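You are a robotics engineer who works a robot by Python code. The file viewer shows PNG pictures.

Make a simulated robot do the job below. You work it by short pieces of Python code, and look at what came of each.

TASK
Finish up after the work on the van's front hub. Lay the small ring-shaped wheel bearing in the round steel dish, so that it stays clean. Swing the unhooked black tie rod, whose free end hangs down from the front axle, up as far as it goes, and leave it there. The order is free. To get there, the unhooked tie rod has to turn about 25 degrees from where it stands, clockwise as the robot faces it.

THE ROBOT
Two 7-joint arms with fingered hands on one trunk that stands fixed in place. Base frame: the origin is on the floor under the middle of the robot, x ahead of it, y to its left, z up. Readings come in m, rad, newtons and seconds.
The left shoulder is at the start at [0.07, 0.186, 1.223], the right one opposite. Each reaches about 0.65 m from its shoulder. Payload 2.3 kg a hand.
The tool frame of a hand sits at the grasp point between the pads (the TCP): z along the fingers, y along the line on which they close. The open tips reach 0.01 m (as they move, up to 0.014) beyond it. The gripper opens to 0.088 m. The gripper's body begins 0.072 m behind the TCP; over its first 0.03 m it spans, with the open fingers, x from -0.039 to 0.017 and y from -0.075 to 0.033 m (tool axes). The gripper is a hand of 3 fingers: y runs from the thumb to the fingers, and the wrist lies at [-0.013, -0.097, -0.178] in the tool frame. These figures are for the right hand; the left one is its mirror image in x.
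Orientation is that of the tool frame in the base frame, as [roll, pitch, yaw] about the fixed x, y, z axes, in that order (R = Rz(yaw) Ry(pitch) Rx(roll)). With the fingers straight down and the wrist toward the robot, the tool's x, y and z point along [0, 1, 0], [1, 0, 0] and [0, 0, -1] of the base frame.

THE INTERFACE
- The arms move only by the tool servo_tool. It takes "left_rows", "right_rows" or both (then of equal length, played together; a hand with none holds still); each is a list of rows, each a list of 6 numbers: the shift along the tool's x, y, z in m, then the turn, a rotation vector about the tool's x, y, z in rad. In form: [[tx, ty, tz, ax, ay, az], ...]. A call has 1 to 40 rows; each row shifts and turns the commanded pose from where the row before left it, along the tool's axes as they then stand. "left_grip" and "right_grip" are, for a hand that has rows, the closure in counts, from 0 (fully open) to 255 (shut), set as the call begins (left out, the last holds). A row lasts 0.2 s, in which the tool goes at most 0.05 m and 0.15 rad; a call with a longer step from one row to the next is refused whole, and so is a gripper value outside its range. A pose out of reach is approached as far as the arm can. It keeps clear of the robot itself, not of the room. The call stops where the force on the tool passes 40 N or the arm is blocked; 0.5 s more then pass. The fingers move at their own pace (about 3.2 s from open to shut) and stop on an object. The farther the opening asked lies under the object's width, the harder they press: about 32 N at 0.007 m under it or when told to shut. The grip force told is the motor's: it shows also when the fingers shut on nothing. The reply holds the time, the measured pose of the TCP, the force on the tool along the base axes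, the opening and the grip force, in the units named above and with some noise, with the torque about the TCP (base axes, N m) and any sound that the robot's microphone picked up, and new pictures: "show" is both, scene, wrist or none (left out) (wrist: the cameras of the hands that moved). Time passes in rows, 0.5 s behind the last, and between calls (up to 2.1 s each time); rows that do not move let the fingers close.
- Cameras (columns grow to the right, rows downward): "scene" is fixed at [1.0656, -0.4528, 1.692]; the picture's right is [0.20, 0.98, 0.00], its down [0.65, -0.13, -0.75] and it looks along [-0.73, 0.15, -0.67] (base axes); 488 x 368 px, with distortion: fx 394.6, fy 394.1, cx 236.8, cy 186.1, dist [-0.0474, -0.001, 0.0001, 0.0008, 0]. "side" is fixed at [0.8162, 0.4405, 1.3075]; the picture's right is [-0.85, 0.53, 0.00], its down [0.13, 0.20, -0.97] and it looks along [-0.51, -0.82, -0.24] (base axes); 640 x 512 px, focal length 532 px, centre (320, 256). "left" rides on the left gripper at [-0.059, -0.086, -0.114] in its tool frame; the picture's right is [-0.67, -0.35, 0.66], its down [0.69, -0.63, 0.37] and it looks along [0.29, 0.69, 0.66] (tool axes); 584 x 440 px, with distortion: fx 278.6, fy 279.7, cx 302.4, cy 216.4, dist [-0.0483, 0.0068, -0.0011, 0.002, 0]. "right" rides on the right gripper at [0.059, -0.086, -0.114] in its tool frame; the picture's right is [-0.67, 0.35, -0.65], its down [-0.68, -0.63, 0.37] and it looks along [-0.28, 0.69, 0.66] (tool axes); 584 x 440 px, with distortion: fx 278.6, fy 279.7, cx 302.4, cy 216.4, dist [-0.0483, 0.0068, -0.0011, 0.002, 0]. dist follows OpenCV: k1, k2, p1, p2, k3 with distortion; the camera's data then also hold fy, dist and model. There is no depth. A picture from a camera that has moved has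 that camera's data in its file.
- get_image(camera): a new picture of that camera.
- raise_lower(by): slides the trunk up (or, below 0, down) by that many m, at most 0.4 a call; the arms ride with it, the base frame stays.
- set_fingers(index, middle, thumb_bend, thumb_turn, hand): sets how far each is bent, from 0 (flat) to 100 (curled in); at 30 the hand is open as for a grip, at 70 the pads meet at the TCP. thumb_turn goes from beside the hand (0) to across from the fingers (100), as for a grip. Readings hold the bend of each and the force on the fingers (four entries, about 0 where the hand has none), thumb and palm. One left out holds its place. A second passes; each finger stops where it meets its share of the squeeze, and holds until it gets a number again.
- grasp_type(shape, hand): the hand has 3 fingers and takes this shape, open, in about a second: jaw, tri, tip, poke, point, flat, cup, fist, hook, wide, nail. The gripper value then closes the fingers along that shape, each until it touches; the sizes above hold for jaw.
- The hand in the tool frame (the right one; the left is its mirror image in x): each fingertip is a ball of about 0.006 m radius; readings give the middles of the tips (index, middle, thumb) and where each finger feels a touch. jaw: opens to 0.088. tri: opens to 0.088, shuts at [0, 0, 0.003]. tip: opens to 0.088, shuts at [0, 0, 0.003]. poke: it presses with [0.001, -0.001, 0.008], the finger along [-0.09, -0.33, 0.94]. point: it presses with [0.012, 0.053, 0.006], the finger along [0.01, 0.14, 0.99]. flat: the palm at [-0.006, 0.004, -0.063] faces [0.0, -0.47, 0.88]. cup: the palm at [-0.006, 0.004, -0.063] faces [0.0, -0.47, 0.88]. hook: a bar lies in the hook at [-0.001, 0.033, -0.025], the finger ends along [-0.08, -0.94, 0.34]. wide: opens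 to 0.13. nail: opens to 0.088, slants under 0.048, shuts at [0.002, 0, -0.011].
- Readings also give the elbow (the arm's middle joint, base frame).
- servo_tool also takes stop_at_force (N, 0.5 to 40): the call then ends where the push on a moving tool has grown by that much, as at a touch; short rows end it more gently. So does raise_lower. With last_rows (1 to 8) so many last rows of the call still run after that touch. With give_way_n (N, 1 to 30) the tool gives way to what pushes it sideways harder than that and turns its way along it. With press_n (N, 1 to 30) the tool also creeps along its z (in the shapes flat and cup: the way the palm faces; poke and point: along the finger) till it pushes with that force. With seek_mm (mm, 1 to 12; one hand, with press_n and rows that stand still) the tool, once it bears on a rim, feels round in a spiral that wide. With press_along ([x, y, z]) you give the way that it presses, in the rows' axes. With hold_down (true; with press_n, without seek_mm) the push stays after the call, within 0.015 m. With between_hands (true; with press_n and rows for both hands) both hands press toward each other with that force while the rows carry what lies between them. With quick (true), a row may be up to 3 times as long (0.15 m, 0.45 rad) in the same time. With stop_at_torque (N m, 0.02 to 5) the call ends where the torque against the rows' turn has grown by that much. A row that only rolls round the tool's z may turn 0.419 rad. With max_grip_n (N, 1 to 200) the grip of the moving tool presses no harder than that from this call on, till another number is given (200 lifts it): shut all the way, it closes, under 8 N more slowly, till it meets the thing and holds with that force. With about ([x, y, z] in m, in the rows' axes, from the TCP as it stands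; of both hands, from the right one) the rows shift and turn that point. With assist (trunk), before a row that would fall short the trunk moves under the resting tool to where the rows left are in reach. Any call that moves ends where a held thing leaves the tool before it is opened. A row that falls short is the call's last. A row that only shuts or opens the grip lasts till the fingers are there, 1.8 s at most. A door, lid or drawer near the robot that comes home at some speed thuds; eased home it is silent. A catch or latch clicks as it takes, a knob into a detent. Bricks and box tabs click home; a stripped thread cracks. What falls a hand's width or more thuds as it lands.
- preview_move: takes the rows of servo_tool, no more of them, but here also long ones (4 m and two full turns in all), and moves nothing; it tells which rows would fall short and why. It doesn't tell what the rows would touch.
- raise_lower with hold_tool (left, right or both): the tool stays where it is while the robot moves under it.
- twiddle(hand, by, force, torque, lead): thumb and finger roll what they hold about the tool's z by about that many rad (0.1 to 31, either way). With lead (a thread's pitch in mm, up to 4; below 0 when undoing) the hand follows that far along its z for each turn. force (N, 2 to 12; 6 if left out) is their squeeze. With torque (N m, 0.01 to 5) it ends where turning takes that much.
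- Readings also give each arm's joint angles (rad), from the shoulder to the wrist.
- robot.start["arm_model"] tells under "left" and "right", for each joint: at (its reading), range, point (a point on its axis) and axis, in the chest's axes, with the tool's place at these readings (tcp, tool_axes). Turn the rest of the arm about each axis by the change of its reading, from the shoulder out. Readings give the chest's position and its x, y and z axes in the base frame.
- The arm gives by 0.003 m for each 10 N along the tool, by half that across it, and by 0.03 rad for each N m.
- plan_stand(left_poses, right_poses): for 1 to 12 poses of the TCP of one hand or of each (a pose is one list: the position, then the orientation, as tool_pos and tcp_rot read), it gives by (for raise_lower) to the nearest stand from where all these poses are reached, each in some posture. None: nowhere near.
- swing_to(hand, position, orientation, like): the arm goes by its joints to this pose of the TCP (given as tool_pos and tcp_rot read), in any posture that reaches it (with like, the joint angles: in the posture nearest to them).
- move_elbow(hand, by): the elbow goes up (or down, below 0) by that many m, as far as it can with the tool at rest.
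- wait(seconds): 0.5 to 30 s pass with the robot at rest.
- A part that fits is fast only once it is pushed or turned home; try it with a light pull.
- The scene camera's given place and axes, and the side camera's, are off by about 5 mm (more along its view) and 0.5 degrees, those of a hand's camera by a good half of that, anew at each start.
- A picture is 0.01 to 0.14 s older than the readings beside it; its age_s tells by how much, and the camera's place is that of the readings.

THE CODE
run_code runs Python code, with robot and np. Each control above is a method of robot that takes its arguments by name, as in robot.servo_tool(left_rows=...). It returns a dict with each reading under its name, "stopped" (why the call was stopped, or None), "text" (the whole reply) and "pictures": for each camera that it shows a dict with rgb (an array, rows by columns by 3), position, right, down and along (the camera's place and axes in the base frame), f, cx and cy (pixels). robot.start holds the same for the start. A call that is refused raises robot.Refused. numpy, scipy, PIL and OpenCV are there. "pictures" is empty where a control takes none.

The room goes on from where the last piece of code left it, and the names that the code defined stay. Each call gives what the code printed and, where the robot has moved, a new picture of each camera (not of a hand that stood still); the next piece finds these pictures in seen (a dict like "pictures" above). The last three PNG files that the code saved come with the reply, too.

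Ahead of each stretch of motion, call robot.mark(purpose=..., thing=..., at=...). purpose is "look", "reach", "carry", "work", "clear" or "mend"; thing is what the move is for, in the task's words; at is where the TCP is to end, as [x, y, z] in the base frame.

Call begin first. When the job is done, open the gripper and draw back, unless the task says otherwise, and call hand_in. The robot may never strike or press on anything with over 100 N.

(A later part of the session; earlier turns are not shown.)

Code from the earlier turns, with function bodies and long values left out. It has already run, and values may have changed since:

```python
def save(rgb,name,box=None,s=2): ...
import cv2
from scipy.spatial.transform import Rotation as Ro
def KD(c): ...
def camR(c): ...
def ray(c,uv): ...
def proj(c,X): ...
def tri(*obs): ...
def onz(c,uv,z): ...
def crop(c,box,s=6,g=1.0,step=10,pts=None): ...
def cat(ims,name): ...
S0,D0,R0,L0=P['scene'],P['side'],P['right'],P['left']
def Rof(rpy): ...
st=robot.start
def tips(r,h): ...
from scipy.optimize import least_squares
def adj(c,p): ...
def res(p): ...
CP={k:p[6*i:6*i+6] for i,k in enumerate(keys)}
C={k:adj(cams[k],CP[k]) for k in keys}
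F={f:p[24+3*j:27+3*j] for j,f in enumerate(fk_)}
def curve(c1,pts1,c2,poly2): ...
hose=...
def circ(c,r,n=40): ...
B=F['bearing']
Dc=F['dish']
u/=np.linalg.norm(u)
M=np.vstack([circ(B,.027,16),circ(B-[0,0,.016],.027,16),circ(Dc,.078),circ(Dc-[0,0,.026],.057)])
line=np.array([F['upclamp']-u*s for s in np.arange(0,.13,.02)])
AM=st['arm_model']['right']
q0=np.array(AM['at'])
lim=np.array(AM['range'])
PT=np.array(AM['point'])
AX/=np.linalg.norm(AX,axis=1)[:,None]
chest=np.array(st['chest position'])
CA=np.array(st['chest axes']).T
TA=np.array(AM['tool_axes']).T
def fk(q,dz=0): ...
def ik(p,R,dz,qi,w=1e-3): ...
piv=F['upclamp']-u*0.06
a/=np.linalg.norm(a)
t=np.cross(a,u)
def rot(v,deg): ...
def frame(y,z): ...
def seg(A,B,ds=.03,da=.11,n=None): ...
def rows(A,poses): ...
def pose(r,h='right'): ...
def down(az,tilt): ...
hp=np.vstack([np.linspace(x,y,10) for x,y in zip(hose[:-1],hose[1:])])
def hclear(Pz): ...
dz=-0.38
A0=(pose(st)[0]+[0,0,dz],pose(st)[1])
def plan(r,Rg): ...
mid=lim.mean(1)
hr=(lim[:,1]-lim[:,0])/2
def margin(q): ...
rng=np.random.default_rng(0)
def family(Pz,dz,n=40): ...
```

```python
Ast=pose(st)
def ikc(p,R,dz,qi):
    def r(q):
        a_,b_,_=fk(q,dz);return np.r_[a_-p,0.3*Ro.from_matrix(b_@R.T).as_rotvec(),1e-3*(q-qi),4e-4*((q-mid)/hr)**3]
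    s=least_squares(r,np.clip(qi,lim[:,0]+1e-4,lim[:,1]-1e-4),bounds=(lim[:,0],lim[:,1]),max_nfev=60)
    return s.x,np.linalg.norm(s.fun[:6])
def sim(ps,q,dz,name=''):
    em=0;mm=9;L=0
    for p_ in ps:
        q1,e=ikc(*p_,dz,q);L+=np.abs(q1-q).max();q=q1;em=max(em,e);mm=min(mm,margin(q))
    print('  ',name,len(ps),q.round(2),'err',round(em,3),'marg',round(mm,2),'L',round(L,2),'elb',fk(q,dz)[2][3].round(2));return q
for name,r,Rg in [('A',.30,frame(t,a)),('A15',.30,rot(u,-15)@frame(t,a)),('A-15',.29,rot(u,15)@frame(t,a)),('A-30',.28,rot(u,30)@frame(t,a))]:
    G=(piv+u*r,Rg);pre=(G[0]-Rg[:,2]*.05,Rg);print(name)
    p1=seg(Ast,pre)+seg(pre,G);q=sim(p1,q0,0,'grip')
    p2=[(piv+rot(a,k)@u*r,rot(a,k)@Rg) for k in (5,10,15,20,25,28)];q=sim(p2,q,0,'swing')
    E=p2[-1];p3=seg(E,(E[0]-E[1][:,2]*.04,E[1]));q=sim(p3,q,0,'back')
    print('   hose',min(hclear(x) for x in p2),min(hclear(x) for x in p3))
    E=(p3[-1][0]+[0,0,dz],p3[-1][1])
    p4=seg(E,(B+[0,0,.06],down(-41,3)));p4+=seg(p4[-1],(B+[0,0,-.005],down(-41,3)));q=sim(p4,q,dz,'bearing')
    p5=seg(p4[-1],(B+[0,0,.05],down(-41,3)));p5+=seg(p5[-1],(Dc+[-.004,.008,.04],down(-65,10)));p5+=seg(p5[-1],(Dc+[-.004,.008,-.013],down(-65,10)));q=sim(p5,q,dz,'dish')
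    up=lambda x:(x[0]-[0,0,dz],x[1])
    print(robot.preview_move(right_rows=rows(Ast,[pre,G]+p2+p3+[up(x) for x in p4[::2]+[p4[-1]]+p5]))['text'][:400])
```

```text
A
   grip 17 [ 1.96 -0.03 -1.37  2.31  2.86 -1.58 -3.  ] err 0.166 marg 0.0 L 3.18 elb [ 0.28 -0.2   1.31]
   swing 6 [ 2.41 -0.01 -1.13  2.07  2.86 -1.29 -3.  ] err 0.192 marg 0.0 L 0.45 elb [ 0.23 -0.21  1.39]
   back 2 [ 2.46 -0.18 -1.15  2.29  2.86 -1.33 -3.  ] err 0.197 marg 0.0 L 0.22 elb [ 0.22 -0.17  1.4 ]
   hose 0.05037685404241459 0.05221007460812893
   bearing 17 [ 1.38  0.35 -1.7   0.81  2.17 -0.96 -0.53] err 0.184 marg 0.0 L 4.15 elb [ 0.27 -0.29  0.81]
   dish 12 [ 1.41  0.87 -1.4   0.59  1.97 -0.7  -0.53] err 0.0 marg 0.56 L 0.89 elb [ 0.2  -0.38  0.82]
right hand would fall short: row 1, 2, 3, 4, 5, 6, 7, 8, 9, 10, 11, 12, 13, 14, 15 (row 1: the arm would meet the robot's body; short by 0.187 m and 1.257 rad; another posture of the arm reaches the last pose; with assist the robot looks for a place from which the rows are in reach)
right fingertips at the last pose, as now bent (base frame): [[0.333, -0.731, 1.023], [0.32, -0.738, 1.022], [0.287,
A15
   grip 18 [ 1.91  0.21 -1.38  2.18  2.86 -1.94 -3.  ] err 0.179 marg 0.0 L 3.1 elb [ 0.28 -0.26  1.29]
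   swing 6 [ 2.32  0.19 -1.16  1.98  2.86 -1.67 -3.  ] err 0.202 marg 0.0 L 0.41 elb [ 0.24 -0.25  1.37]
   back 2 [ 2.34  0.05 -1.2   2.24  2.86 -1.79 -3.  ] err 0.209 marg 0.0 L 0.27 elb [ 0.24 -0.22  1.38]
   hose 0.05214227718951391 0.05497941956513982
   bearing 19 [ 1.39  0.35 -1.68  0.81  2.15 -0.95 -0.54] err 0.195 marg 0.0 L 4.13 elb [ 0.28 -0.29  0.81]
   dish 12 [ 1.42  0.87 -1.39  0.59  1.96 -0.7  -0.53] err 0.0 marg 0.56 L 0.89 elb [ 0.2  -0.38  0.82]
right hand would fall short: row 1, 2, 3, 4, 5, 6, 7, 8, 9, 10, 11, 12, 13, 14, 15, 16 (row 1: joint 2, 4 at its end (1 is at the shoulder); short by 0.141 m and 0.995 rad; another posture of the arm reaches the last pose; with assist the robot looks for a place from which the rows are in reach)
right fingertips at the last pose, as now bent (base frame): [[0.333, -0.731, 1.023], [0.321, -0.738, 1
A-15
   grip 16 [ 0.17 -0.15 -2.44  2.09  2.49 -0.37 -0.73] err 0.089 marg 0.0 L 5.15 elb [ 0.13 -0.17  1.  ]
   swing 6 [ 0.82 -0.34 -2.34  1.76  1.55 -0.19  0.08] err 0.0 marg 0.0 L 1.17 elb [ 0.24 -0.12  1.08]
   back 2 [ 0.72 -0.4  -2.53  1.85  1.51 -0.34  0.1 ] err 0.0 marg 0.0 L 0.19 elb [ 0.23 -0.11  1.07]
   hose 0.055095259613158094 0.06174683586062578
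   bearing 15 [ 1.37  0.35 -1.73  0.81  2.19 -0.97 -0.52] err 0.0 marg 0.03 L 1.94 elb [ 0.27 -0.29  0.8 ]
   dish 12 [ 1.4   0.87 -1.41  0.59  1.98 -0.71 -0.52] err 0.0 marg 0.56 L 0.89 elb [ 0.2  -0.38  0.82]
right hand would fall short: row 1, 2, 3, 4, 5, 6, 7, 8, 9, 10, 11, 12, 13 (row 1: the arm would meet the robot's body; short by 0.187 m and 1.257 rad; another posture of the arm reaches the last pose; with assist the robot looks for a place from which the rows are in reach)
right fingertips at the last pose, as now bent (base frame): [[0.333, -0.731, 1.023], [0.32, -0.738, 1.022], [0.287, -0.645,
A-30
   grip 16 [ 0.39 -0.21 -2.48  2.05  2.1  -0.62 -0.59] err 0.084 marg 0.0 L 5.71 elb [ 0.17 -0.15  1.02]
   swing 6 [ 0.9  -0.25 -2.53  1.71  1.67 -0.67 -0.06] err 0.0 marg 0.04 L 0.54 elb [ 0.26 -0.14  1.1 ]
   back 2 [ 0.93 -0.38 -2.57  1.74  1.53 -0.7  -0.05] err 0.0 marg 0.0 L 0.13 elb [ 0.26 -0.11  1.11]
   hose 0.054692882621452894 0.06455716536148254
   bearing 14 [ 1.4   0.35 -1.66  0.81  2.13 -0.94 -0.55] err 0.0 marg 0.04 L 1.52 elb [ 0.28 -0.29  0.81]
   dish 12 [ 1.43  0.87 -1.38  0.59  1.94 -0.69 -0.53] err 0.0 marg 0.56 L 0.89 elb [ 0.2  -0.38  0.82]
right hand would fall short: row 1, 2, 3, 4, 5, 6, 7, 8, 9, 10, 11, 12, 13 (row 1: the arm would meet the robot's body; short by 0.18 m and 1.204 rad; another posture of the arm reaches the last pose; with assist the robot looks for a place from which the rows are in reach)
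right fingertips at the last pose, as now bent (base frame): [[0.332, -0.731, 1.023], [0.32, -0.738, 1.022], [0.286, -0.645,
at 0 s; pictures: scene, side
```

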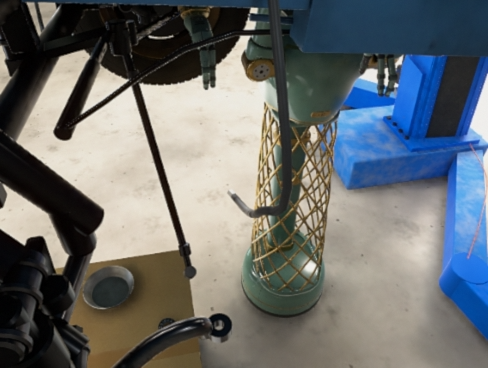

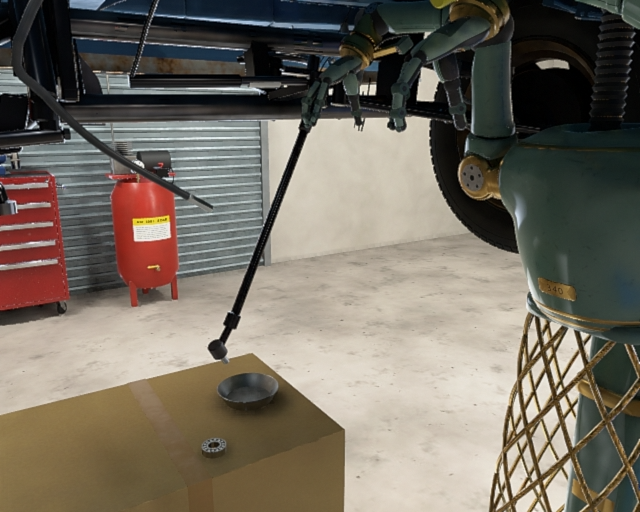

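```python
def fkj(q,dz=0):
    R=np.eye(3);tt=np.zeros(3);pts=[];axs=[]
    for i in range(7):
        pts.append(R@PT[i]+tt);axs.append(R@AX[i])
        Ri=cv2.Rodrigues(AX[i]*(q[i]-q0[i]))[0]
        tt=R@(PT[i]-Ri@PT[i])+tt;R=R@Ri
    pts.append(R@np.array(AM['tcp'])+tt)
    pts=np.array(pts)@CA.T+chest+[0,0,dz];axs=np.array(axs)@CA.T
    J=np.vstack([np.cross(axs,pts[-1]-pts[:7]).T,.3*axs.T])
    return pts[-1],CA@R@TA,pts,J
def ikf(p,R,dz,q):
    q=q.copy()
    for it in range(5):
        a_,b_,_,J=fkj(q,dz);e=np.r_[p-a_,.3*cv2.Rodrigues(R@b_.T)[0].ravel()]
        Ji=J.T@np.linalg.inv(J@J.T+1e-4*np.eye(6))
        dq=Ji@e
        if it<2:dq-=(np.eye(7)-Ji@J)@(((q-mid)/hr)**5/hr)*.5
        q=np.clip(q+dq,lim[:,0],lim[:,1])
    return q,np.linalg.norm(e)
def simf(ps,q,dz):
    em=0;mm=[];L=0
    for p_ in ps:
        q1,e=ikf(*p_,dz,q);L+=np.abs(q1-q).max();q=q1;em=max(em,e);mm.append(margin(q))
    return q,em,mm,L
def gripR(phi,psi): return rot(u,phi)@frame(t,a)@rot([0,1,0],psi)
out=[]
for d_ in (0,-.15,-.38):
  for phi in (-15,0,15,30):
    for psi in (0,20,35,45):
      for r in (.30,.36):
        Rg=gripR(phi,psi);G=(piv+u*r+Rg[:,2]*.01,Rg);pre=(G[0]-Rg[:,2]*.06,Rg);As=(Ast[0]+[0,0,d_],Ast[1])
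        q,e1,m1,L1=simf(seg(As,pre)+seg(pre,G),q0,d_)
        if e1>.01:continue
        p2=[(piv+rot(a,k)@(G[0]-piv),rot(a,k)@Rg) for k in (5,10,15,20,25,28)];E=p2[-1];p2+=seg(E,(E[0]-E[1][:,2]*.05,E[1]))
        q2,e2,m2,L2=simf(p2,q,d_)
        print(d_,phi,psi,r,q.round(2),q2.round(2),'e',round(e1,3),round(e2,3),'m',round(min(m1[4:]),2),round(min(m2),2),'L',round(L1,2),round(L2,2),'hose',round(min(hclear(x) for x in p2),3))
```

```text
0 15 45 0.3 [ 1.95  0.1  -1.07  2.15  2.86 -1.43 -2.76] [ 2.48 -0.   -0.82  2.21  2.86 -1.29 -2.82] e 0.0 0.065 m 0.01 0.0 L 2.23 0.62 hose 0.094
0 30 45 0.3 [ 1.93 -0.09 -1.13  2.16  2.86 -1.1  -2.47] [ 2.18 -0.37 -1.19  2.14  2.86 -0.94 -2.05] e 0.004 0.052 m 0.0 0.0 L 2.14 0.55 hose 0.092
-0.15 -15 45 0.3 [ 2.45  0.23 -1.39  1.92  2.18 -1.62 -2.92] [ 2.52 -0.02 -1.22  1.96  2.64 -1.56 -2.69] e 0.0 0.0 m 0.07 0.13 L 1.84 0.78 hose 0.079
-0.15 0 35 0.3 [ 2.21 -0.04 -1.45  2.16  2.56 -1.5  -2.75] [ 2.42 -0.35 -1.25  2.08  2.86 -1.16 -2.53] e 0.0 0.04 m 0.06 0.0 L 1.86 0.66 hose 0.085
-0.15 0 35 0.36 [ 2.06 -0.05 -1.27  2.14  2.79 -1.47 -2.83] [ 2.46 -0.28 -0.95  1.99  2.86 -1.07 -2.85] e 0.0 0.094 m 0.06 0.0 L 2.15 0.73 hose 0.036
-0.15 0 45 0.3 [ 2.36  0.05 -1.44  2.04  2.31 -1.46 -2.67] [ 2.49 -0.22 -1.3   2.    2.66 -1.27 -2.39] e 0.0 0.0 m 0.15 0.1 L 1.6 0.66 hose 0.089
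-0.15 0 45 0.36 [ 2.21  0.05 -1.27  2.05  2.52 -1.44 -2.76] [ 2.44 -0.2  -1.08  1.92  2.85 -1.15 -2.56] e 0.0 0.019 m 0.15 0.0 L 1.85 0.7 hose 0.047
-0.15 15 45 0.3 [ 2.32 -0.12 -1.45  2.07  2.31 -1.19 -2.4 ] [ 2.45 -0.35 -1.38  1.93  2.5  -0.96 -1.99] e 0.0 0.0 m 0.09 0.05 L 1.47 0.53 hose 0.094
-0.15 15 45 0.36 [ 2.2  -0.11 -1.27  2.09  2.55 -1.15 -2.52] [ 2.37 -0.36 -1.22  1.84  2.72 -0.82 -2.12] e 0.0 0.0 m 0.09 0.03 L 1.77 0.65 hose 0.049
-0.15 30 45 0.3 [ 2.31 -0.23 -1.45  2.03  2.17 -0.89 -2.05] [ 2.53 -0.37 -1.33  1.75  2.09 -0.64 -1.5 ] e 0.0 0.0 m 0.0 0.03 L 1.33 0.65 hose 0.092
-0.15 30 45 0.36 [ 2.21 -0.23 -1.26  2.04  2.45 -0.81 -2.21] [ 2.49 -0.34 -1.12  1.67  2.3  -0.43 -1.68] e 0.0 0.0 m 0.0 0.06 L 1.61 0.7 hose 0.047
-0.38 -15 20 0.3 [ 2.47 -0.05 -1.83  1.57  2.35 -1.38 -2.44] [ 2.4  -0.25 -1.71  1.36  2.71 -0.8  -2.2 ] e 0.0 0.0 m 0.06 0.11 L 1.59 1.06 hose 0.073
-0.38 -15 20 0.36 [ 2.3  -0.11 -1.76  1.75  2.53 -1.4  -2.55] [ 2.26 -0.28 -1.69  1.33  2.86 -0.69 -2.29] e 0.0 0.028 m 0.01 0.0 L 1.77 1.29 hose 0.018
-0.38 -15 35 0.3 [ 2.65  0.08 -1.73  1.26  2.03 -1.39 -2.18] [ 2.64 -0.07 -1.54  1.13  2.34 -0.91 -1.99] e 0.0 0.0 m 0.13 0.33 L 1.21 1.0 hose 0.078
-0.38 -15 35 0.36 [ 2.52 -0.   -1.64  1.51  2.16 -1.37 -2.37] [ 2.54 -0.12 -1.42  1.17  2.49 -0.81 -2.14] e 0.0 0.0 m 0.15 0.29 L 1.35 1.22 hose 0.032
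-0.38 -15 45 0.3 [ 2.74  0.23 -1.66  0.97  1.84 -1.42 -1.95] [ 2.73  0.12 -1.44  0.84  2.09 -0.96 -1.76] e 0.0 0.001 m 0.1 0.19 L 1.02 1.48 hose 0.079
-0.38 -15 45 0.36 [ 2.62  0.11 -1.58  1.29  1.95 -1.39 -2.18] [ 2.64  0.06 -1.32  0.94  2.21 -0.87 -1.92] e 0.0 0.0 m 0.14 0.33 L 1.12 1.54 hose 0.04
-0.38 0 20 0.3 [ 2.36 -0.15 -1.94  1.56  2.21 -1.16 -2.14] [ 2.42 -0.25 -1.79  1.1   2.05 -0.54 -1.45] e 0.0 0.0 m 0.01 0.15 L 1.4 1.06 hose 0.075
-0.38 0 35 0.3 [ 2.59 -0.03 -1.78  1.29  1.9  -1.21 -1.91] [ 2.59 -0.08 -1.68  0.91  1.95 -0.75 -1.34] e 0.0 0.0 m 0.16 0.32 L 1.07 1.0 hose 0.085
-0.38 0 35 0.36 [ 2.45 -0.13 -1.71  1.54  2.06 -1.17 -2.08] [ 2.49 -0.14 -1.56  0.96  2.01 -0.6  -1.42] e 0.0 0.0 m 0.09 0.26 L 1.23 1.29 hose 0.036
-0.38 0 45 0.3 [ 2.68  0.1  -1.71  1.05  1.74 -1.28 -1.71] [ 2.68  0.11 -1.6   0.64  1.83 -0.86 -1.18] e 0.0 0.003 m 0.13 0.17 L 0.9 1.32 hose 0.089
-0.38 0 45 0.36 [ 2.56 -0.02 -1.64  1.35  1.88 -1.22 -1.92] [ 2.57  0.02 -1.5   0.77  1.92 -0.73 -1.3 ] e 0.0 0.001 m 0.18 0.19 L 1.05 1.69 hose 0.047
-0.38 15 20 0.3 [ 2.35 -0.22 -1.94  1.44  1.85 -0.93 -1.75] [ 2.51  0.09 -2.01  0.21  1.15 -0.82 -0.18] e 0.0 0.009 m 0.0 0.05 L 1.02 1.82 hose 0.076
-0.38 15 35 0.3 [ 2.55 -0.09 -1.79  1.2   1.63 -1.05 -1.53] [ 2.59  0.11 -1.82  0.35  1.37 -0.84 -0.45] e 0.0 0.027 m 0.16 0.02 L 0.8 2.05 hose 0.092
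-0.38 15 35 0.36 [ 2.42 -0.2  -1.72  1.46  1.8  -0.96 -1.69] [ 2.48  0.16 -1.86  0.18  1.3  -0.78 -0.22] e 0.0 0.026 m 0.07 0.01 L 0.96 2.05 hose 0.037
-0.38 15 45 0.3 [ 2.65  0.04 -1.72  0.99  1.52 -1.16 -1.36] [ 2.64  0.04 -1.63  0.62  1.48 -0.86 -0.71] e 0.0 0.148 m 0.17 0.0 L 0.97 1.82 hose 0.094
-0.38 15 45 0.36 [ 2.52 -0.09 -1.66  1.31  1.68 -1.07 -1.56] [ 2.54  0.28 -1.75  0.06  1.37 -0.83 -0.26] e 0.0 0.04 m 0.19 0.02 L 0.85 2.04 hose 0.049
-0.38 30 20 0.3 [ 2.37 -0.2  -1.89  1.18  1.31 -0.86 -1.17] [ 2.76 -0.06  2.39  0.03  2.83 -0.84  0.14] e 0.0 0.873 m 0.07 0.0 L 0.89 10.58 hose 0.067
-0.38 30 35 0.3 [ 2.54 -0.06 -1.77  0.96  1.24 -1.03 -1.02] [ 2.88  0.38 -2.48  0.03  1.46 -1.16  0.39] e 0.0 1.149 m 0.19 0.0 L 1.21 11.45 hose 0.089
-0.38 30 35 0.36 [ 2.39 -0.2  -1.74  1.26  1.4  -0.9  -1.15] [-1.15  2.57 -1.14  0.03 -1.05  2.01  3.  ] e 0.0 0.997 m 0.11 0.0 L 0.78 8.92 hose 0.036
-0.38 30 45 0.3 [ 2.64  0.06 -1.69  0.78  1.2  -1.15 -0.91] [-0.44  2.57 -0.65  0.03  0.08  1.11 -3.  ] e 0.004 0.917 m 0.22 0.0 L 1.89 7.99 hose 0.092
-0.38 30 45 0.36 [ 2.49 -0.1  -1.68  1.15  1.38 -1.01 -1.09] [ 2.51  0.01 -1.73  0.48  1.04 -1.03 -0.13] e 0.0 0.223 m 0.2 0.0 L 0.89 2.97 hose 0.047
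at 0 s; pictures: none, as the robot has not moved
```

```python
def bez(A,ctrl,Bp,n,rend=1.0,rstart=0.0,ease=True):
    from math import comb
    pts=[A[0]]+[np.array(c,float) for c in ctrl]+[Bp[0]];m=len(pts)-1
    rv=Ro.from_matrix(A[1].T@Bp[1]).as_rotvec();out=[]
    for k in range(1,n+1):
        s=k/n
        if ease:s=.5*s+.5*(3*s*s-2*s**3)
        p_=sum(comb(m,i)*s**i*(1-s)**(m-i)*pts[i] for i in range(m+1))
        w=np.clip((k/n-rstart)/(rend-rstart),0,1);w=.5*w+.5*(3*w*w-2*w**3)
        out.append((p_,A[1]@Ro.from_rotvec(rv*w).as_matrix()))
    return out
d1=-.28;Rg=gripR(0,35);G=(piv+u*.33+Rg[:,2]*.01,Rg);As=(Ast[0]+[0,0,d1],Ast[1])
p1=bez(As,[G[0]-a*.09],G,14,rend=.85)
p2=[(piv+rot(a,k)@(G[0]-piv),rot(a,k)@Rg) for k in (5,10,15,20,25,30)]
p2y=[(piv+rot([0,-1,0],k)@(G[0]-piv),rot([0,-1,0],k)@Rg) for k in (5,10,15,20,25,30)]
print(G[0],simf(p1+p2,q0,d1),[round(hclear(x),3) for x in p2+p2y])
t1=robot.preview_move(right_rows=rows(As,p1+p2))['text'];t2=robot.preview_move(right_rows=rows(As,p1+p2y))['text'];print(t1,t2)
def rep(r,h='right'):
    print('stopped:',r['stopped'])
    print('\n'.join(l for l in r['text'].split('\n') if not l.startswith('left')))
if t1.startswith('every') and t2.startswith('every'):
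    robot.mark(purpose='reach',thing='unhooked black tie rod',at=[float(x) for x in G[0]])
    r=robot.raise_lower(by=d1);rep(r)
```

```text
[ 0.3862 -0.4818  1.0637] (array([ 2.3055, -0.1722, -1.5224,  1.3403,  2.6492, -0.7282, -1.9994]), np.float64(1.9586513823926877e-08), [np.float64(0.06516109232069045), np.float64(0.11111151317496049), np.float64(0.1365888454839082), np.float64(0.10638711484722868), np.float64(0.08039506433541072), np.float64(0.061683339114538493), np.float64(0.05316577455669924), np.float64(0.0569192708230154), np.float64(0.07346405641165338), np.float64(0.10129513501105813), np.float64(0.1369854162641333), np.float64(0.1764818533208834), np.float64(0.21754792178125745), np.float64(0.2500648511078845), np.float64(0.2237267167350891), np.float64(0.204992769047137), np.float64(0.19516460159772667), np.float64(0.19526273700144173), np.float64(0.20622227232794935), np.float64(0.2131524910723237)], np.float64(2.0595334099570684)) [np.float64(0.11), np.float64(0.087), np.float64(0.069), np.float64(0.061), np.float64(0.063), np.float64(0.064), np.float64(0.112), np.float64(0.092), np.float64(0.077), np.float64(0.07), np.float64(0.071), np.float64(0.073)]
every row is in reach
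right fingertips at the last pose, as now bent (base frame): [[0.529, -0.438, 1.509], [0.523, -0.449, 1.515], [0.479, -0.454, 1.425]] every row is in reach
right fingertips at the last pose, as now bent (base frame): [[0.533, -0.466, 1.506], [0.527, -0.476, 1.513], [0.484, -0.492, 1.424]]
stopped: None
clock: 3.8
right_tool_pos: [0.2803, -0.3558, 1.0274]
right_tcp_rot: [-3.14, 0.0, 1.57]
right_wrist_force: [1.1, -0.7, -0.8]
right_ft_torque: [-0.03, 0.01, 0.02]
right_gripper_width: 0.0878
right_gripper_force: 0.1
right_shape: jaw
right_bend: [30.0, 30.0, 30.0, 97.0]
right_finger forces: [0.0, 0.0, 0.1, 0.1, 0.0, 0.1]
right_fingertips: [[0.0052, 0.0491, 0.002], [-0.0092, 0.0503, 0.003], [0.0001, -0.0503, 0.0006]]
right_joint angles: [2.965, -0.178, -1.304, 1.611, 0.838, -1.466, -1.292]
right_elbow: [0.116, -0.169, 1.1637]
trunk travel left (down, up): [-0.501, 0.339]
chest position: [0.0021, -0.0016, 0.9412]
chest axes: [[1.0, 0.0, -0.0033], [0.0, 1.0, 0.0019], [0.0033, -0.0019, 1.0]]
at 4 s; pictures: scene, right, left, side
```

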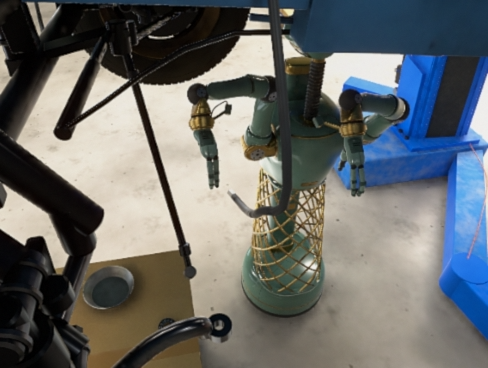

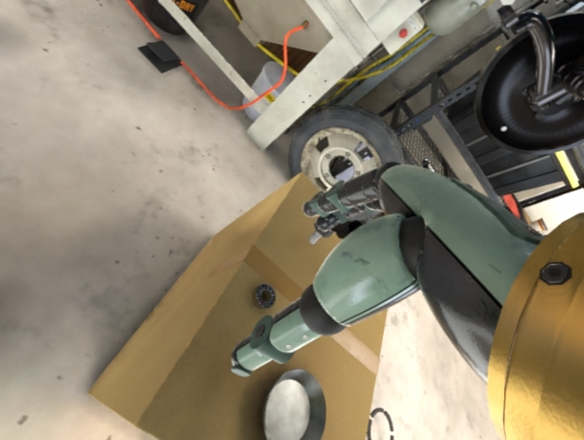

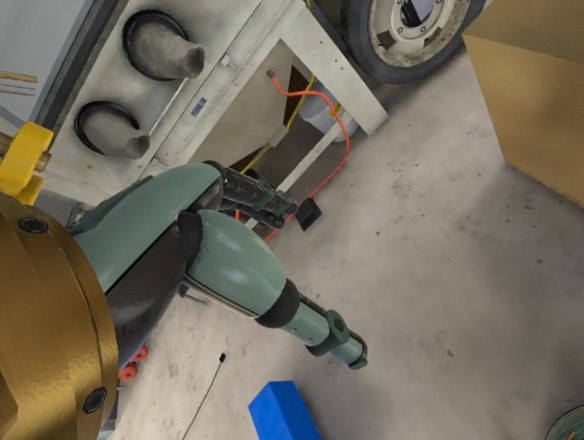

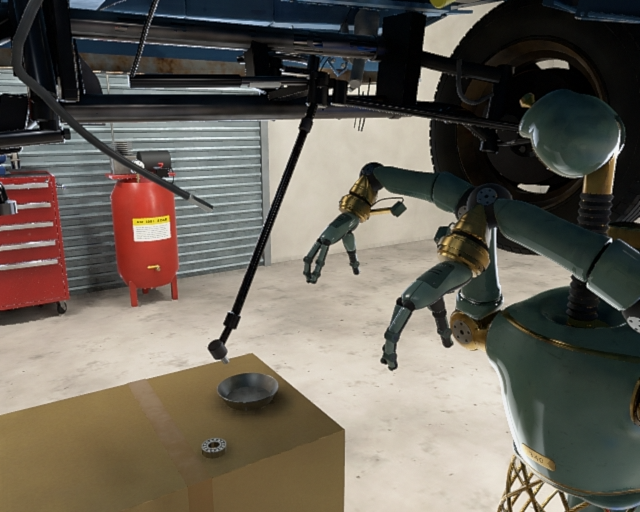

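```python
P1=dict(seen);r1=r
T1=np.vstack([tips(r,'right'),tips(r,'left')])
line=np.array([piv+u*s for s in np.arange(0,.55,.06)])
cat([crop(P1['side'],(280,50,360,140),9,g=.45,pts=proj(C['D'],line)),crop(P1['side'],(240,200,370,300),6,g=.7,pts=proj(C['D'],np.vstack([line,T1])))],'a.png')
R1=adj(P1['right'],CP['R'])
M=np.vstack([circ(B,.026,16),circ(Dc,.077),circ(Dc-[0,0,.026],.057)])
cat([crop(P1['scene'],(140,140,230,210),8,pts=proj(C['S'],np.vstack([line,T1]))),crop(R1,(230,270,340,440),5,pts=proj(R1,M))],'b.png')
```

```text
at 4 s; pictures: a.png, b.png
```

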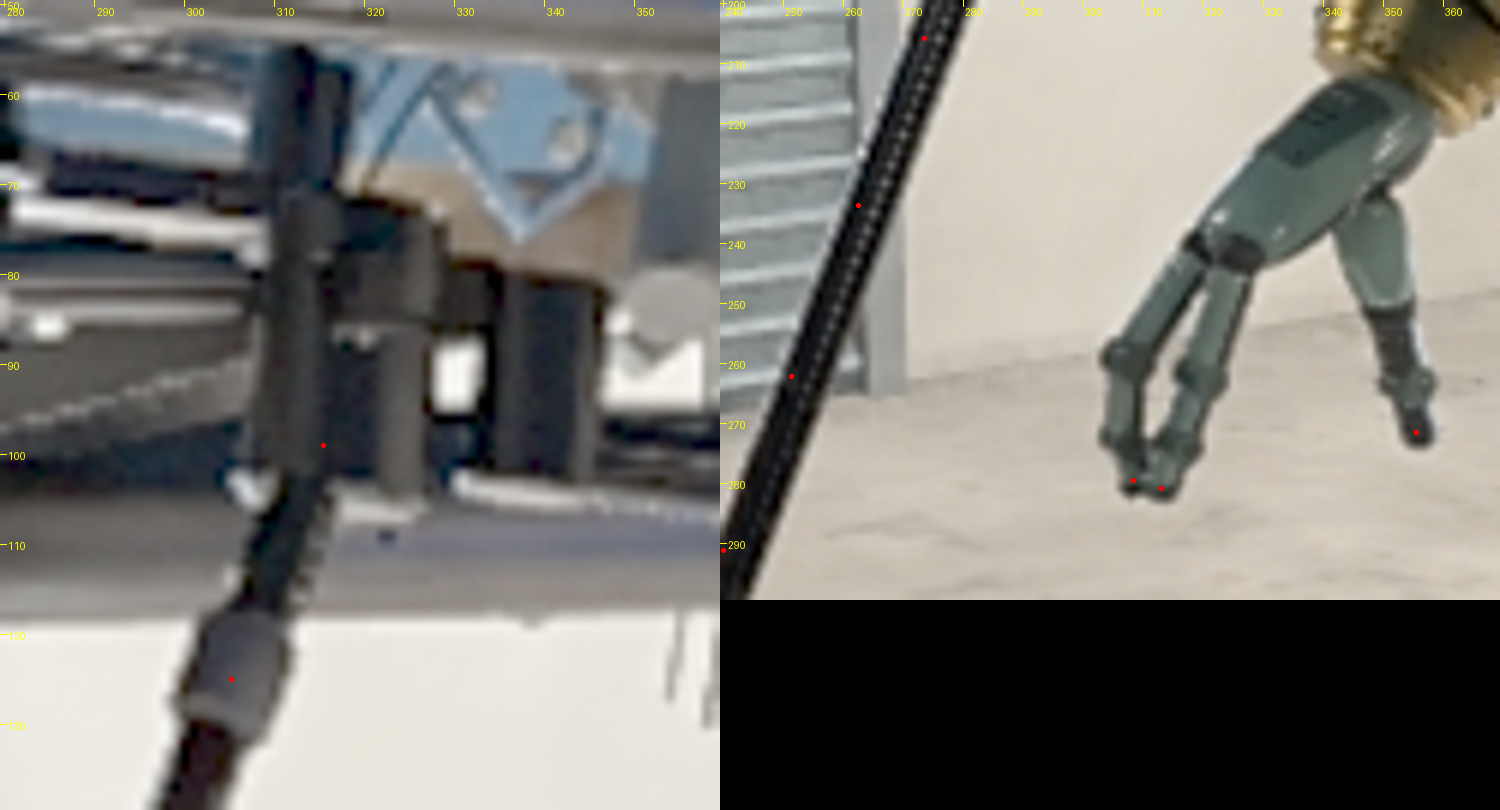

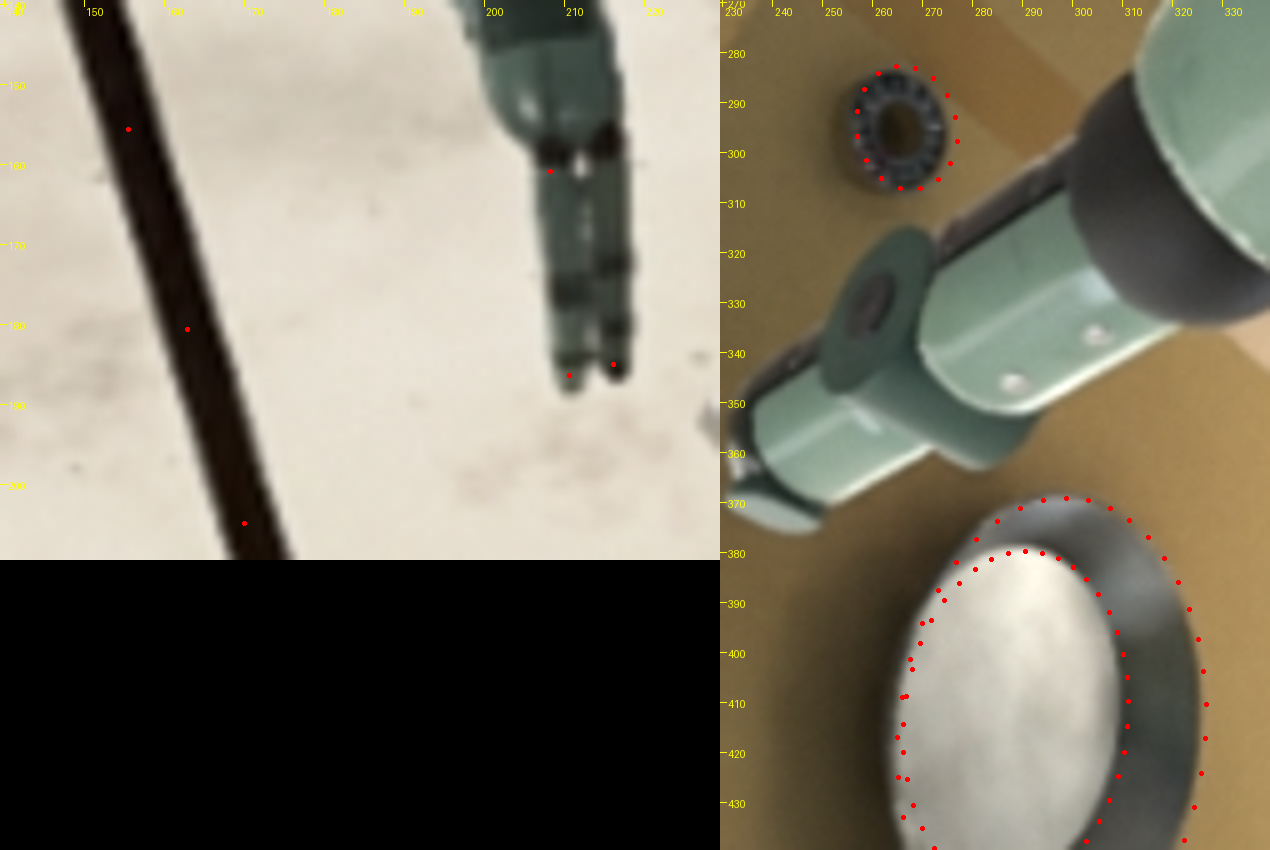

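```python
from scipy.ndimage import map_coordinates
def rodplane(c,rgb,p0,uu,ss,hw=12):
    g=np.asarray(rgb).astype(float).mean(2);pts=[];ws=[]
    for s in ss:
        x=proj(c,p0+uu*s)[0];d=proj(c,p0+uu*(s+.01))[0]-x;d/=np.linalg.norm(d);n=np.array([-d[1],d[0]])
        k=np.arange(-hw,hw+.01,.25);xy=x+k[:,None]*n;v=map_coordinates(g,[xy[:,1],xy[:,0]],order=1)
        if min(v[:3].min(),v[-3:].min())<70:continue
        m=v<55
        if m.sum()<8:continue
        lo,hi=k[m][0],k[m][-1];pts.append(x+n*(lo+hi)/2);ws.append((hi-lo)/c['f']*((p0+uu*s-c['position'])@c['along']))
    ws=np.array(ws);keep=np.abs(ws-np.median(ws))<.003
    D=np.array([ray(c,q)[1] for q in np.array(pts)[keep]]);n=np.linalg.svd(D)[2][-1]
    print('n',keep.sum(),'w',np.median(ws).round(4),'res',(np.abs(D@n).max()*c['f']).round(2));return n,n@c['position']
def rodfit(Pp,p0,uu,ss):
    n1,c1=rodplane(C['S'],Pp['scene']['rgb'],p0,uu,ss);n2,c2=rodplane(C['D'],Pp['side']['rgb'],p0,uu,ss)
    d=np.cross(n1,n2);d/=np.linalg.norm(d);d*=np.sign(d@uu)
    return np.linalg.solve(np.array([n1,n2,d]),[c1,c2,d@p0]),d
pv,uu=rodfit(P1,piv,u,np.arange(.1,.45,.01));print(pv,uu,piv,u)
assert np.linalg.norm(pv+uu*.33-piv-u*.33)<.008
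piv,u=pv,uu
a=np.cross(u,[0,0,1.]);a/=np.linalg.norm(a);t=np.cross(a,u)
Rg=gripR(0,35);G=(piv+u*.33+Rg[:,2]*.008,Rg);cur=pose(r1)
p1=bez(cur,[G[0]-a*.09],G,13,rend=.85)
robot.mark(purpose='reach',thing='unhooked black tie rod',at=[float(x) for x in G[0]])
r=robot.servo_tool(right_rows=rows(cur,p1),right_grip=60);rep(r);print(G[0],Ro.from_matrix(Rg).as_euler('xyz'))
```

```text
n 35 w 0.013 res 0.16
n 35 w 0.0139 res 0.25
[ 0.2183 -0.5213  1.3519] [ 0.4822  0.1444 -0.8641] [ 0.2187 -0.5206  1.3522] [ 0.4924  0.139  -0.8592]
stopped: None
clock: 7.6
right_tool_pos: [0.3813, -0.4782, 1.062]
right_tcp_rot: [2.342, 0.782, 1.235]
right_wrist_force: [0.5, 0.0, -0.1]
right_ft_torque: [-0.02, 0.0, -0.01]
right_gripper_width: 0.0673
right_gripper_force: 0.0
right_shape: jaw
right_bend: [39.0, 39.0, 39.0, 99.0]
right_finger forces: [0.0, 0.0, 0.0, 0.0, 0.0, 0.1]
right_fingertips: [[0.0054, 0.0392, 0.0032], [-0.0095, 0.0398, 0.003], [0.0, -0.0397, 0.003]]
right_joint angles: [2.627, -0.154, -1.429, 1.909, 2.135, -1.115, -2.571]
right_elbow: [0.1886, -0.174, 1.1439]
right joints allow a turn about the tool's z of: [0.524, -1.92]
trunk travel left (down, up): [-0.501, 0.339]
chest position: [0.0025, -0.0017, 0.9417]
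chest axes: [[1.0, 0.0, -0.0037], [0.0, 1.0, 0.002], [0.0037, -0.002, 1.0]]
[ 0.3816 -0.4792  1.0627] [2.3484 0.7864 1.2385]
at 8 s; pictures: scene, right, side
```

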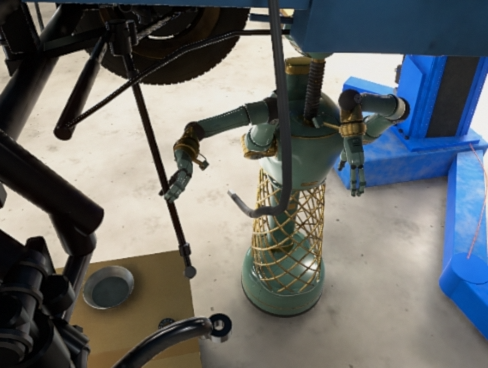

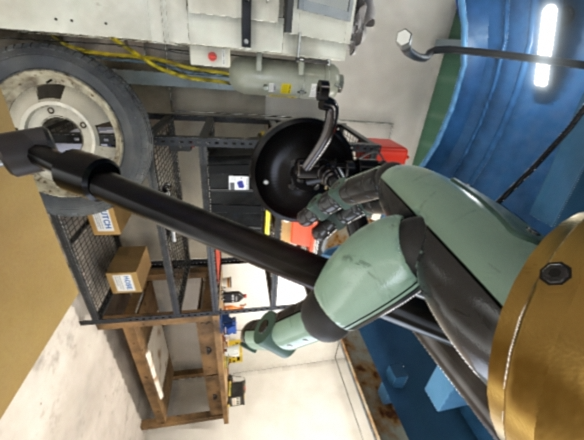

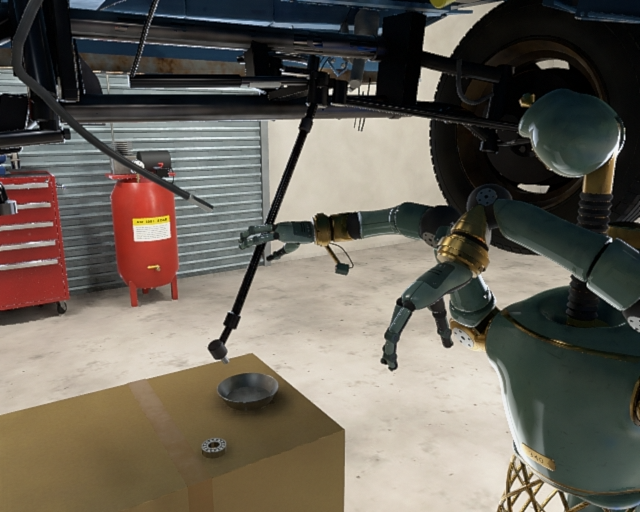

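```python
P2=dict(seen);R2=adj(P2['right'],CP['R']);T2=tips(r,'right')
line=np.array([piv+u*s for s in np.arange(.2,.55,.02)])
cat([crop(R2,(0,100,420,400),3,g=.7,step=20,pts=proj(R2,np.vstack([line,T2])))],'a.png')
cat([crop(P2['scene'],(140,140,230,220),8,g=.7,pts=proj(C['S'],np.vstack([line,T2]))),crop(P2['side'],(225,200,315,280),8,g=.7,pts=proj(C['D'],np.vstack([line,T2])))],'b.png')
cur=pose(r);print((piv+u*.33-cur[0])@cur[1])
```

```text
[-0.0011  0.0004 -0.0075]
at 8 s; pictures: a.png, b.png
```

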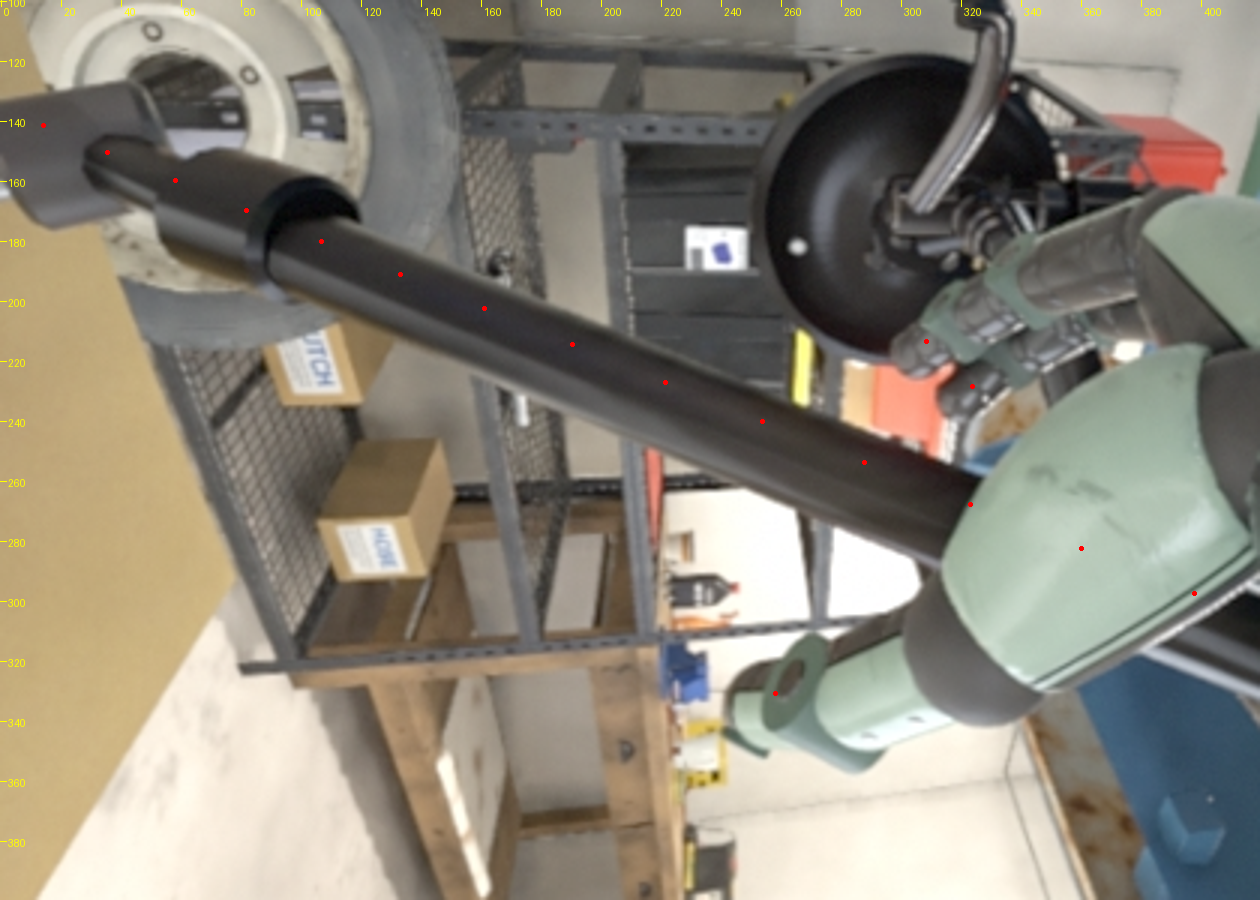

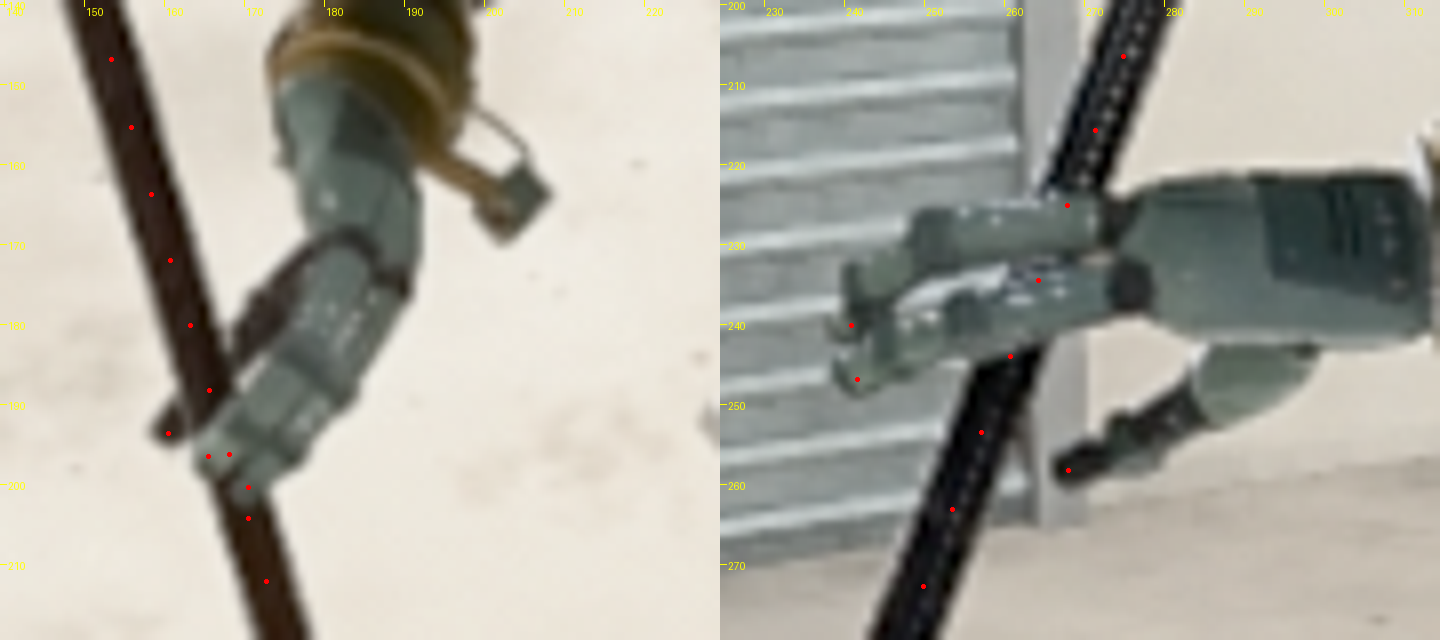

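```python
Z=[0.]*6
r=robot.servo_tool(right_rows=[Z],right_grip=255);rep(r)
```

```text
stopped: None
clock: 10.7
right_tool_pos: [0.3826, -0.4875, 1.0597]
right_tcp_rot: [2.347, 0.777, 1.233]
right_wrist_force: [3.0, -14.0, 0.3]
right_mean force: [0.48, -1.51, 0.25]
right_ft_torque: [0.03, -0.08, -0.02]
right_gripper_width: 0.0072
right_gripper_force: 32.0
right_shape: jaw
right_bend: [70.0, 73.0, 67.0, 100.0]
right_finger forces: [20.7, 0.0, 0.0, 0.1, 27.7, 0.0]
right_fingertips: [[0.0058, 0.0091, 0.0016], [-0.006, -0.0002, -0.0002], [0.0009, -0.0031, -0.0005]]
right_touch: [[0.0064, 0.0111, -0.0038], -, [0.0009, -0.0033, -0.0064]]
right_joint angles: [2.627, -0.159, -1.429, 1.913, 2.138, -1.108, -2.571]
right_elbow: [0.1874, -0.1717, 1.1422]
right joints allow a turn about the tool's z of: [0.524, -1.92]
trunk travel left (down, up): [-0.501, 0.339]
chest position: [0.0054, -0.0092, 0.9438]
chest axes: [[1.0, -0.0015, -0.0051], [0.0016, 0.9999, 0.0102], [0.0051, -0.0102, 0.9999]]
at 11 s; pictures: scene, right, left, side
```

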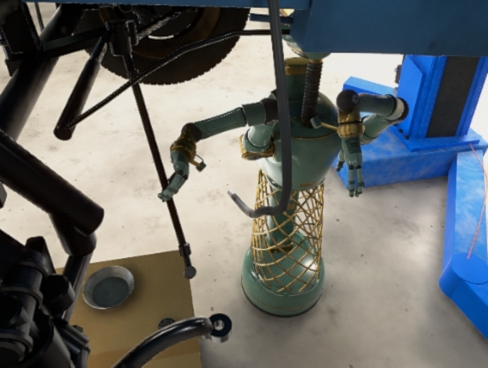

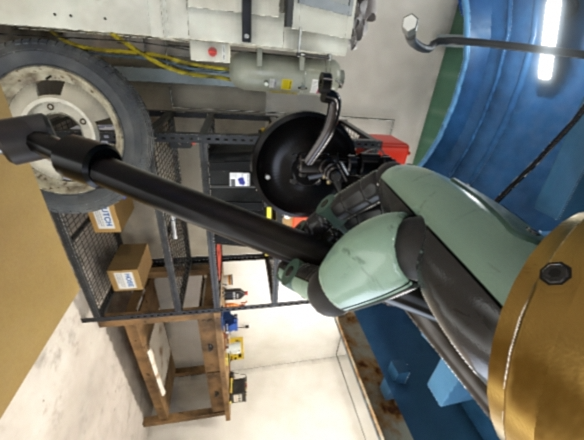

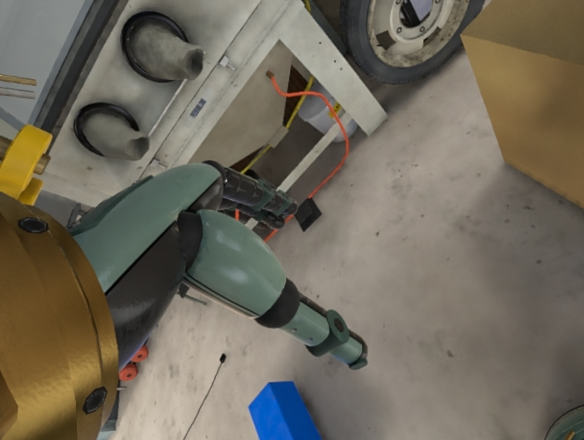

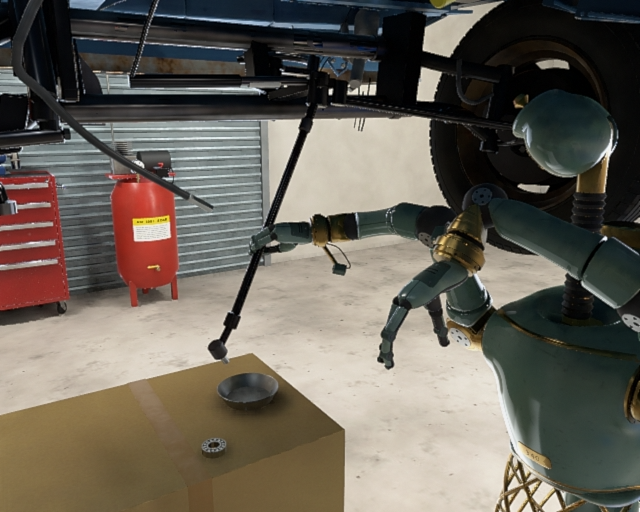

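```python
cmd=G
def arc(k,sh): return (piv+rot(a,k)@(G[0]-piv)+a*sh,rot(a,k)@Rg)
ps=[arc(k,min(.014,.005*(i+1))) for i,k in enumerate([.5,1.5,3,4.5,6,7.5,9,10])]
robot.mark(purpose='work',thing='unhooked black tie rod',at=[float(x) for x in arc(25,.014)[0]])
r=robot.servo_tool(right_rows=rows(cmd,ps),show='scene');rep(r);cmd=ps[-1];print(cmd[0])
def rodstate(k):
    Pp={c:robot.get_image(camera=c)['pictures'][c] for c in ('scene','side')}
    return Pp
f=np.array(r['right_wrist_force']);Rk=rot(a,10);print('force u,t,a',f@Rk@u,f@Rk@t,f@a)
```

```text
stopped: None
clock: 12.8
right_tool_pos: [0.428, -0.4801, 1.0929]
right_tcp_rot: [2.17, 0.672, 1.115]
right_wrist_force: [-7.0, -1.9, -7.5]
right_ft_torque: [-0.06, -0.14, 0.12]
right_gripper_width: 0.0028
right_gripper_force: 31.8
right_shape: jaw
right_bend: [72.0, 75.0, 68.0, 100.0]
right_finger forces: [2.2, 0.1, 0.1, 0.0, 11.5, 0.0]
right_fingertips: [[0.0049, 0.0029, 0.001], [-0.0081, -0.0062, -0.003], [0.0004, -0.0022, -0.0008]]
right_touch: [[0.0063, 0.0102, -0.0143], -, [0.0021, -0.0069, -0.0186]]
right_joint angles: [2.58, -0.133, -1.33, 1.744, 2.314, -0.984, -2.47]
right_elbow: [0.1954, -0.1772, 1.1339]
right joints allow a turn about the tool's z of: [0.524, -1.396]
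trunk travel left (down, up): [-0.501, 0.339]
chest position: [0.0022, -0.005, 0.9429]
chest axes: [[1.0, -0.0003, -0.0015], [0.0003, 1.0, 0.0052], [0.0015, -0.0052, 1.0]]
[ 0.4312 -0.4789  1.0964]
force u,t,a 1.0443468182311884 -10.379490649413551 -0.18845047621861283
at 13 s; pictures: scene, right, left, side
```

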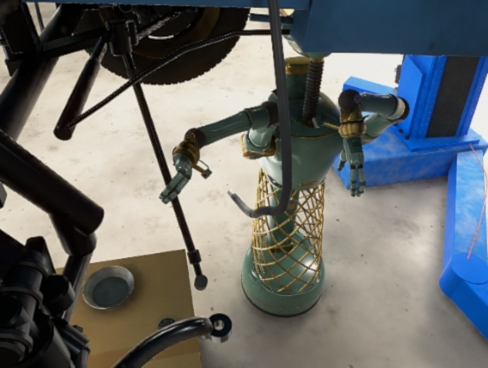

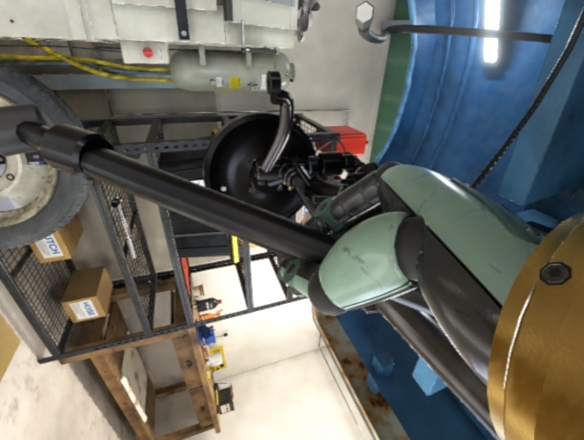

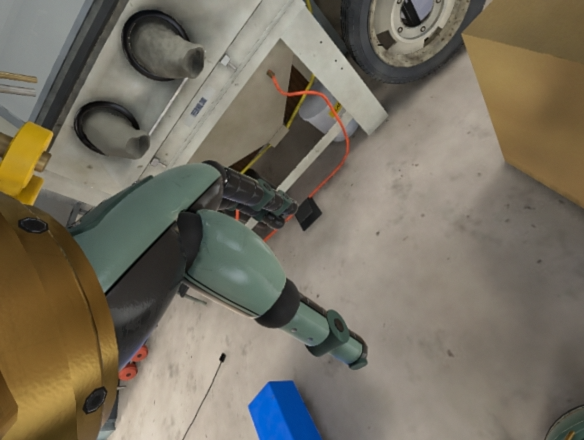

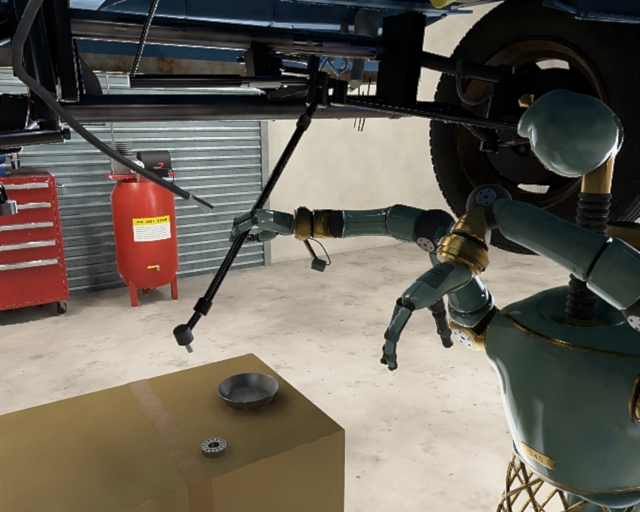

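```python
P3=dict(seen)
def rodrep(Pp,k,ss):
    pv,uu=rodfit(Pp,piv,rot(a,k)@u,ss);ax=np.cross(u,uu);print('piv',pv,'u',uu,'angle',np.degrees(np.arcsin(np.linalg.norm(ax))),'axis',ax/np.linalg.norm(ax),'a',a);return pv,uu
pv,uu=rodrep(P3,9,np.r_[np.arange(.1,.25,.01),np.arange(.38,.45,.01)])
print(tri((C['S'],(201.3,281.7)),(C['D'],(183,334.5)))[0],F['ball'])
```

```text
n 23 w 0.0129 res 0.13
n 23 w 0.0135 res 0.32
piv [ 0.2167 -0.5215  1.3504] u [ 0.6166  0.1836 -0.7656] angle 9.820075473573995 axis [ 0.282  -0.9594 -0.003 ] a [ 0.2869 -0.9579  0.    ]
[ 0.5527 -0.4241  0.9438] [ 0.4828 -0.446   0.8914]
at 13 s; pictures: none, as the robot has not moved
```

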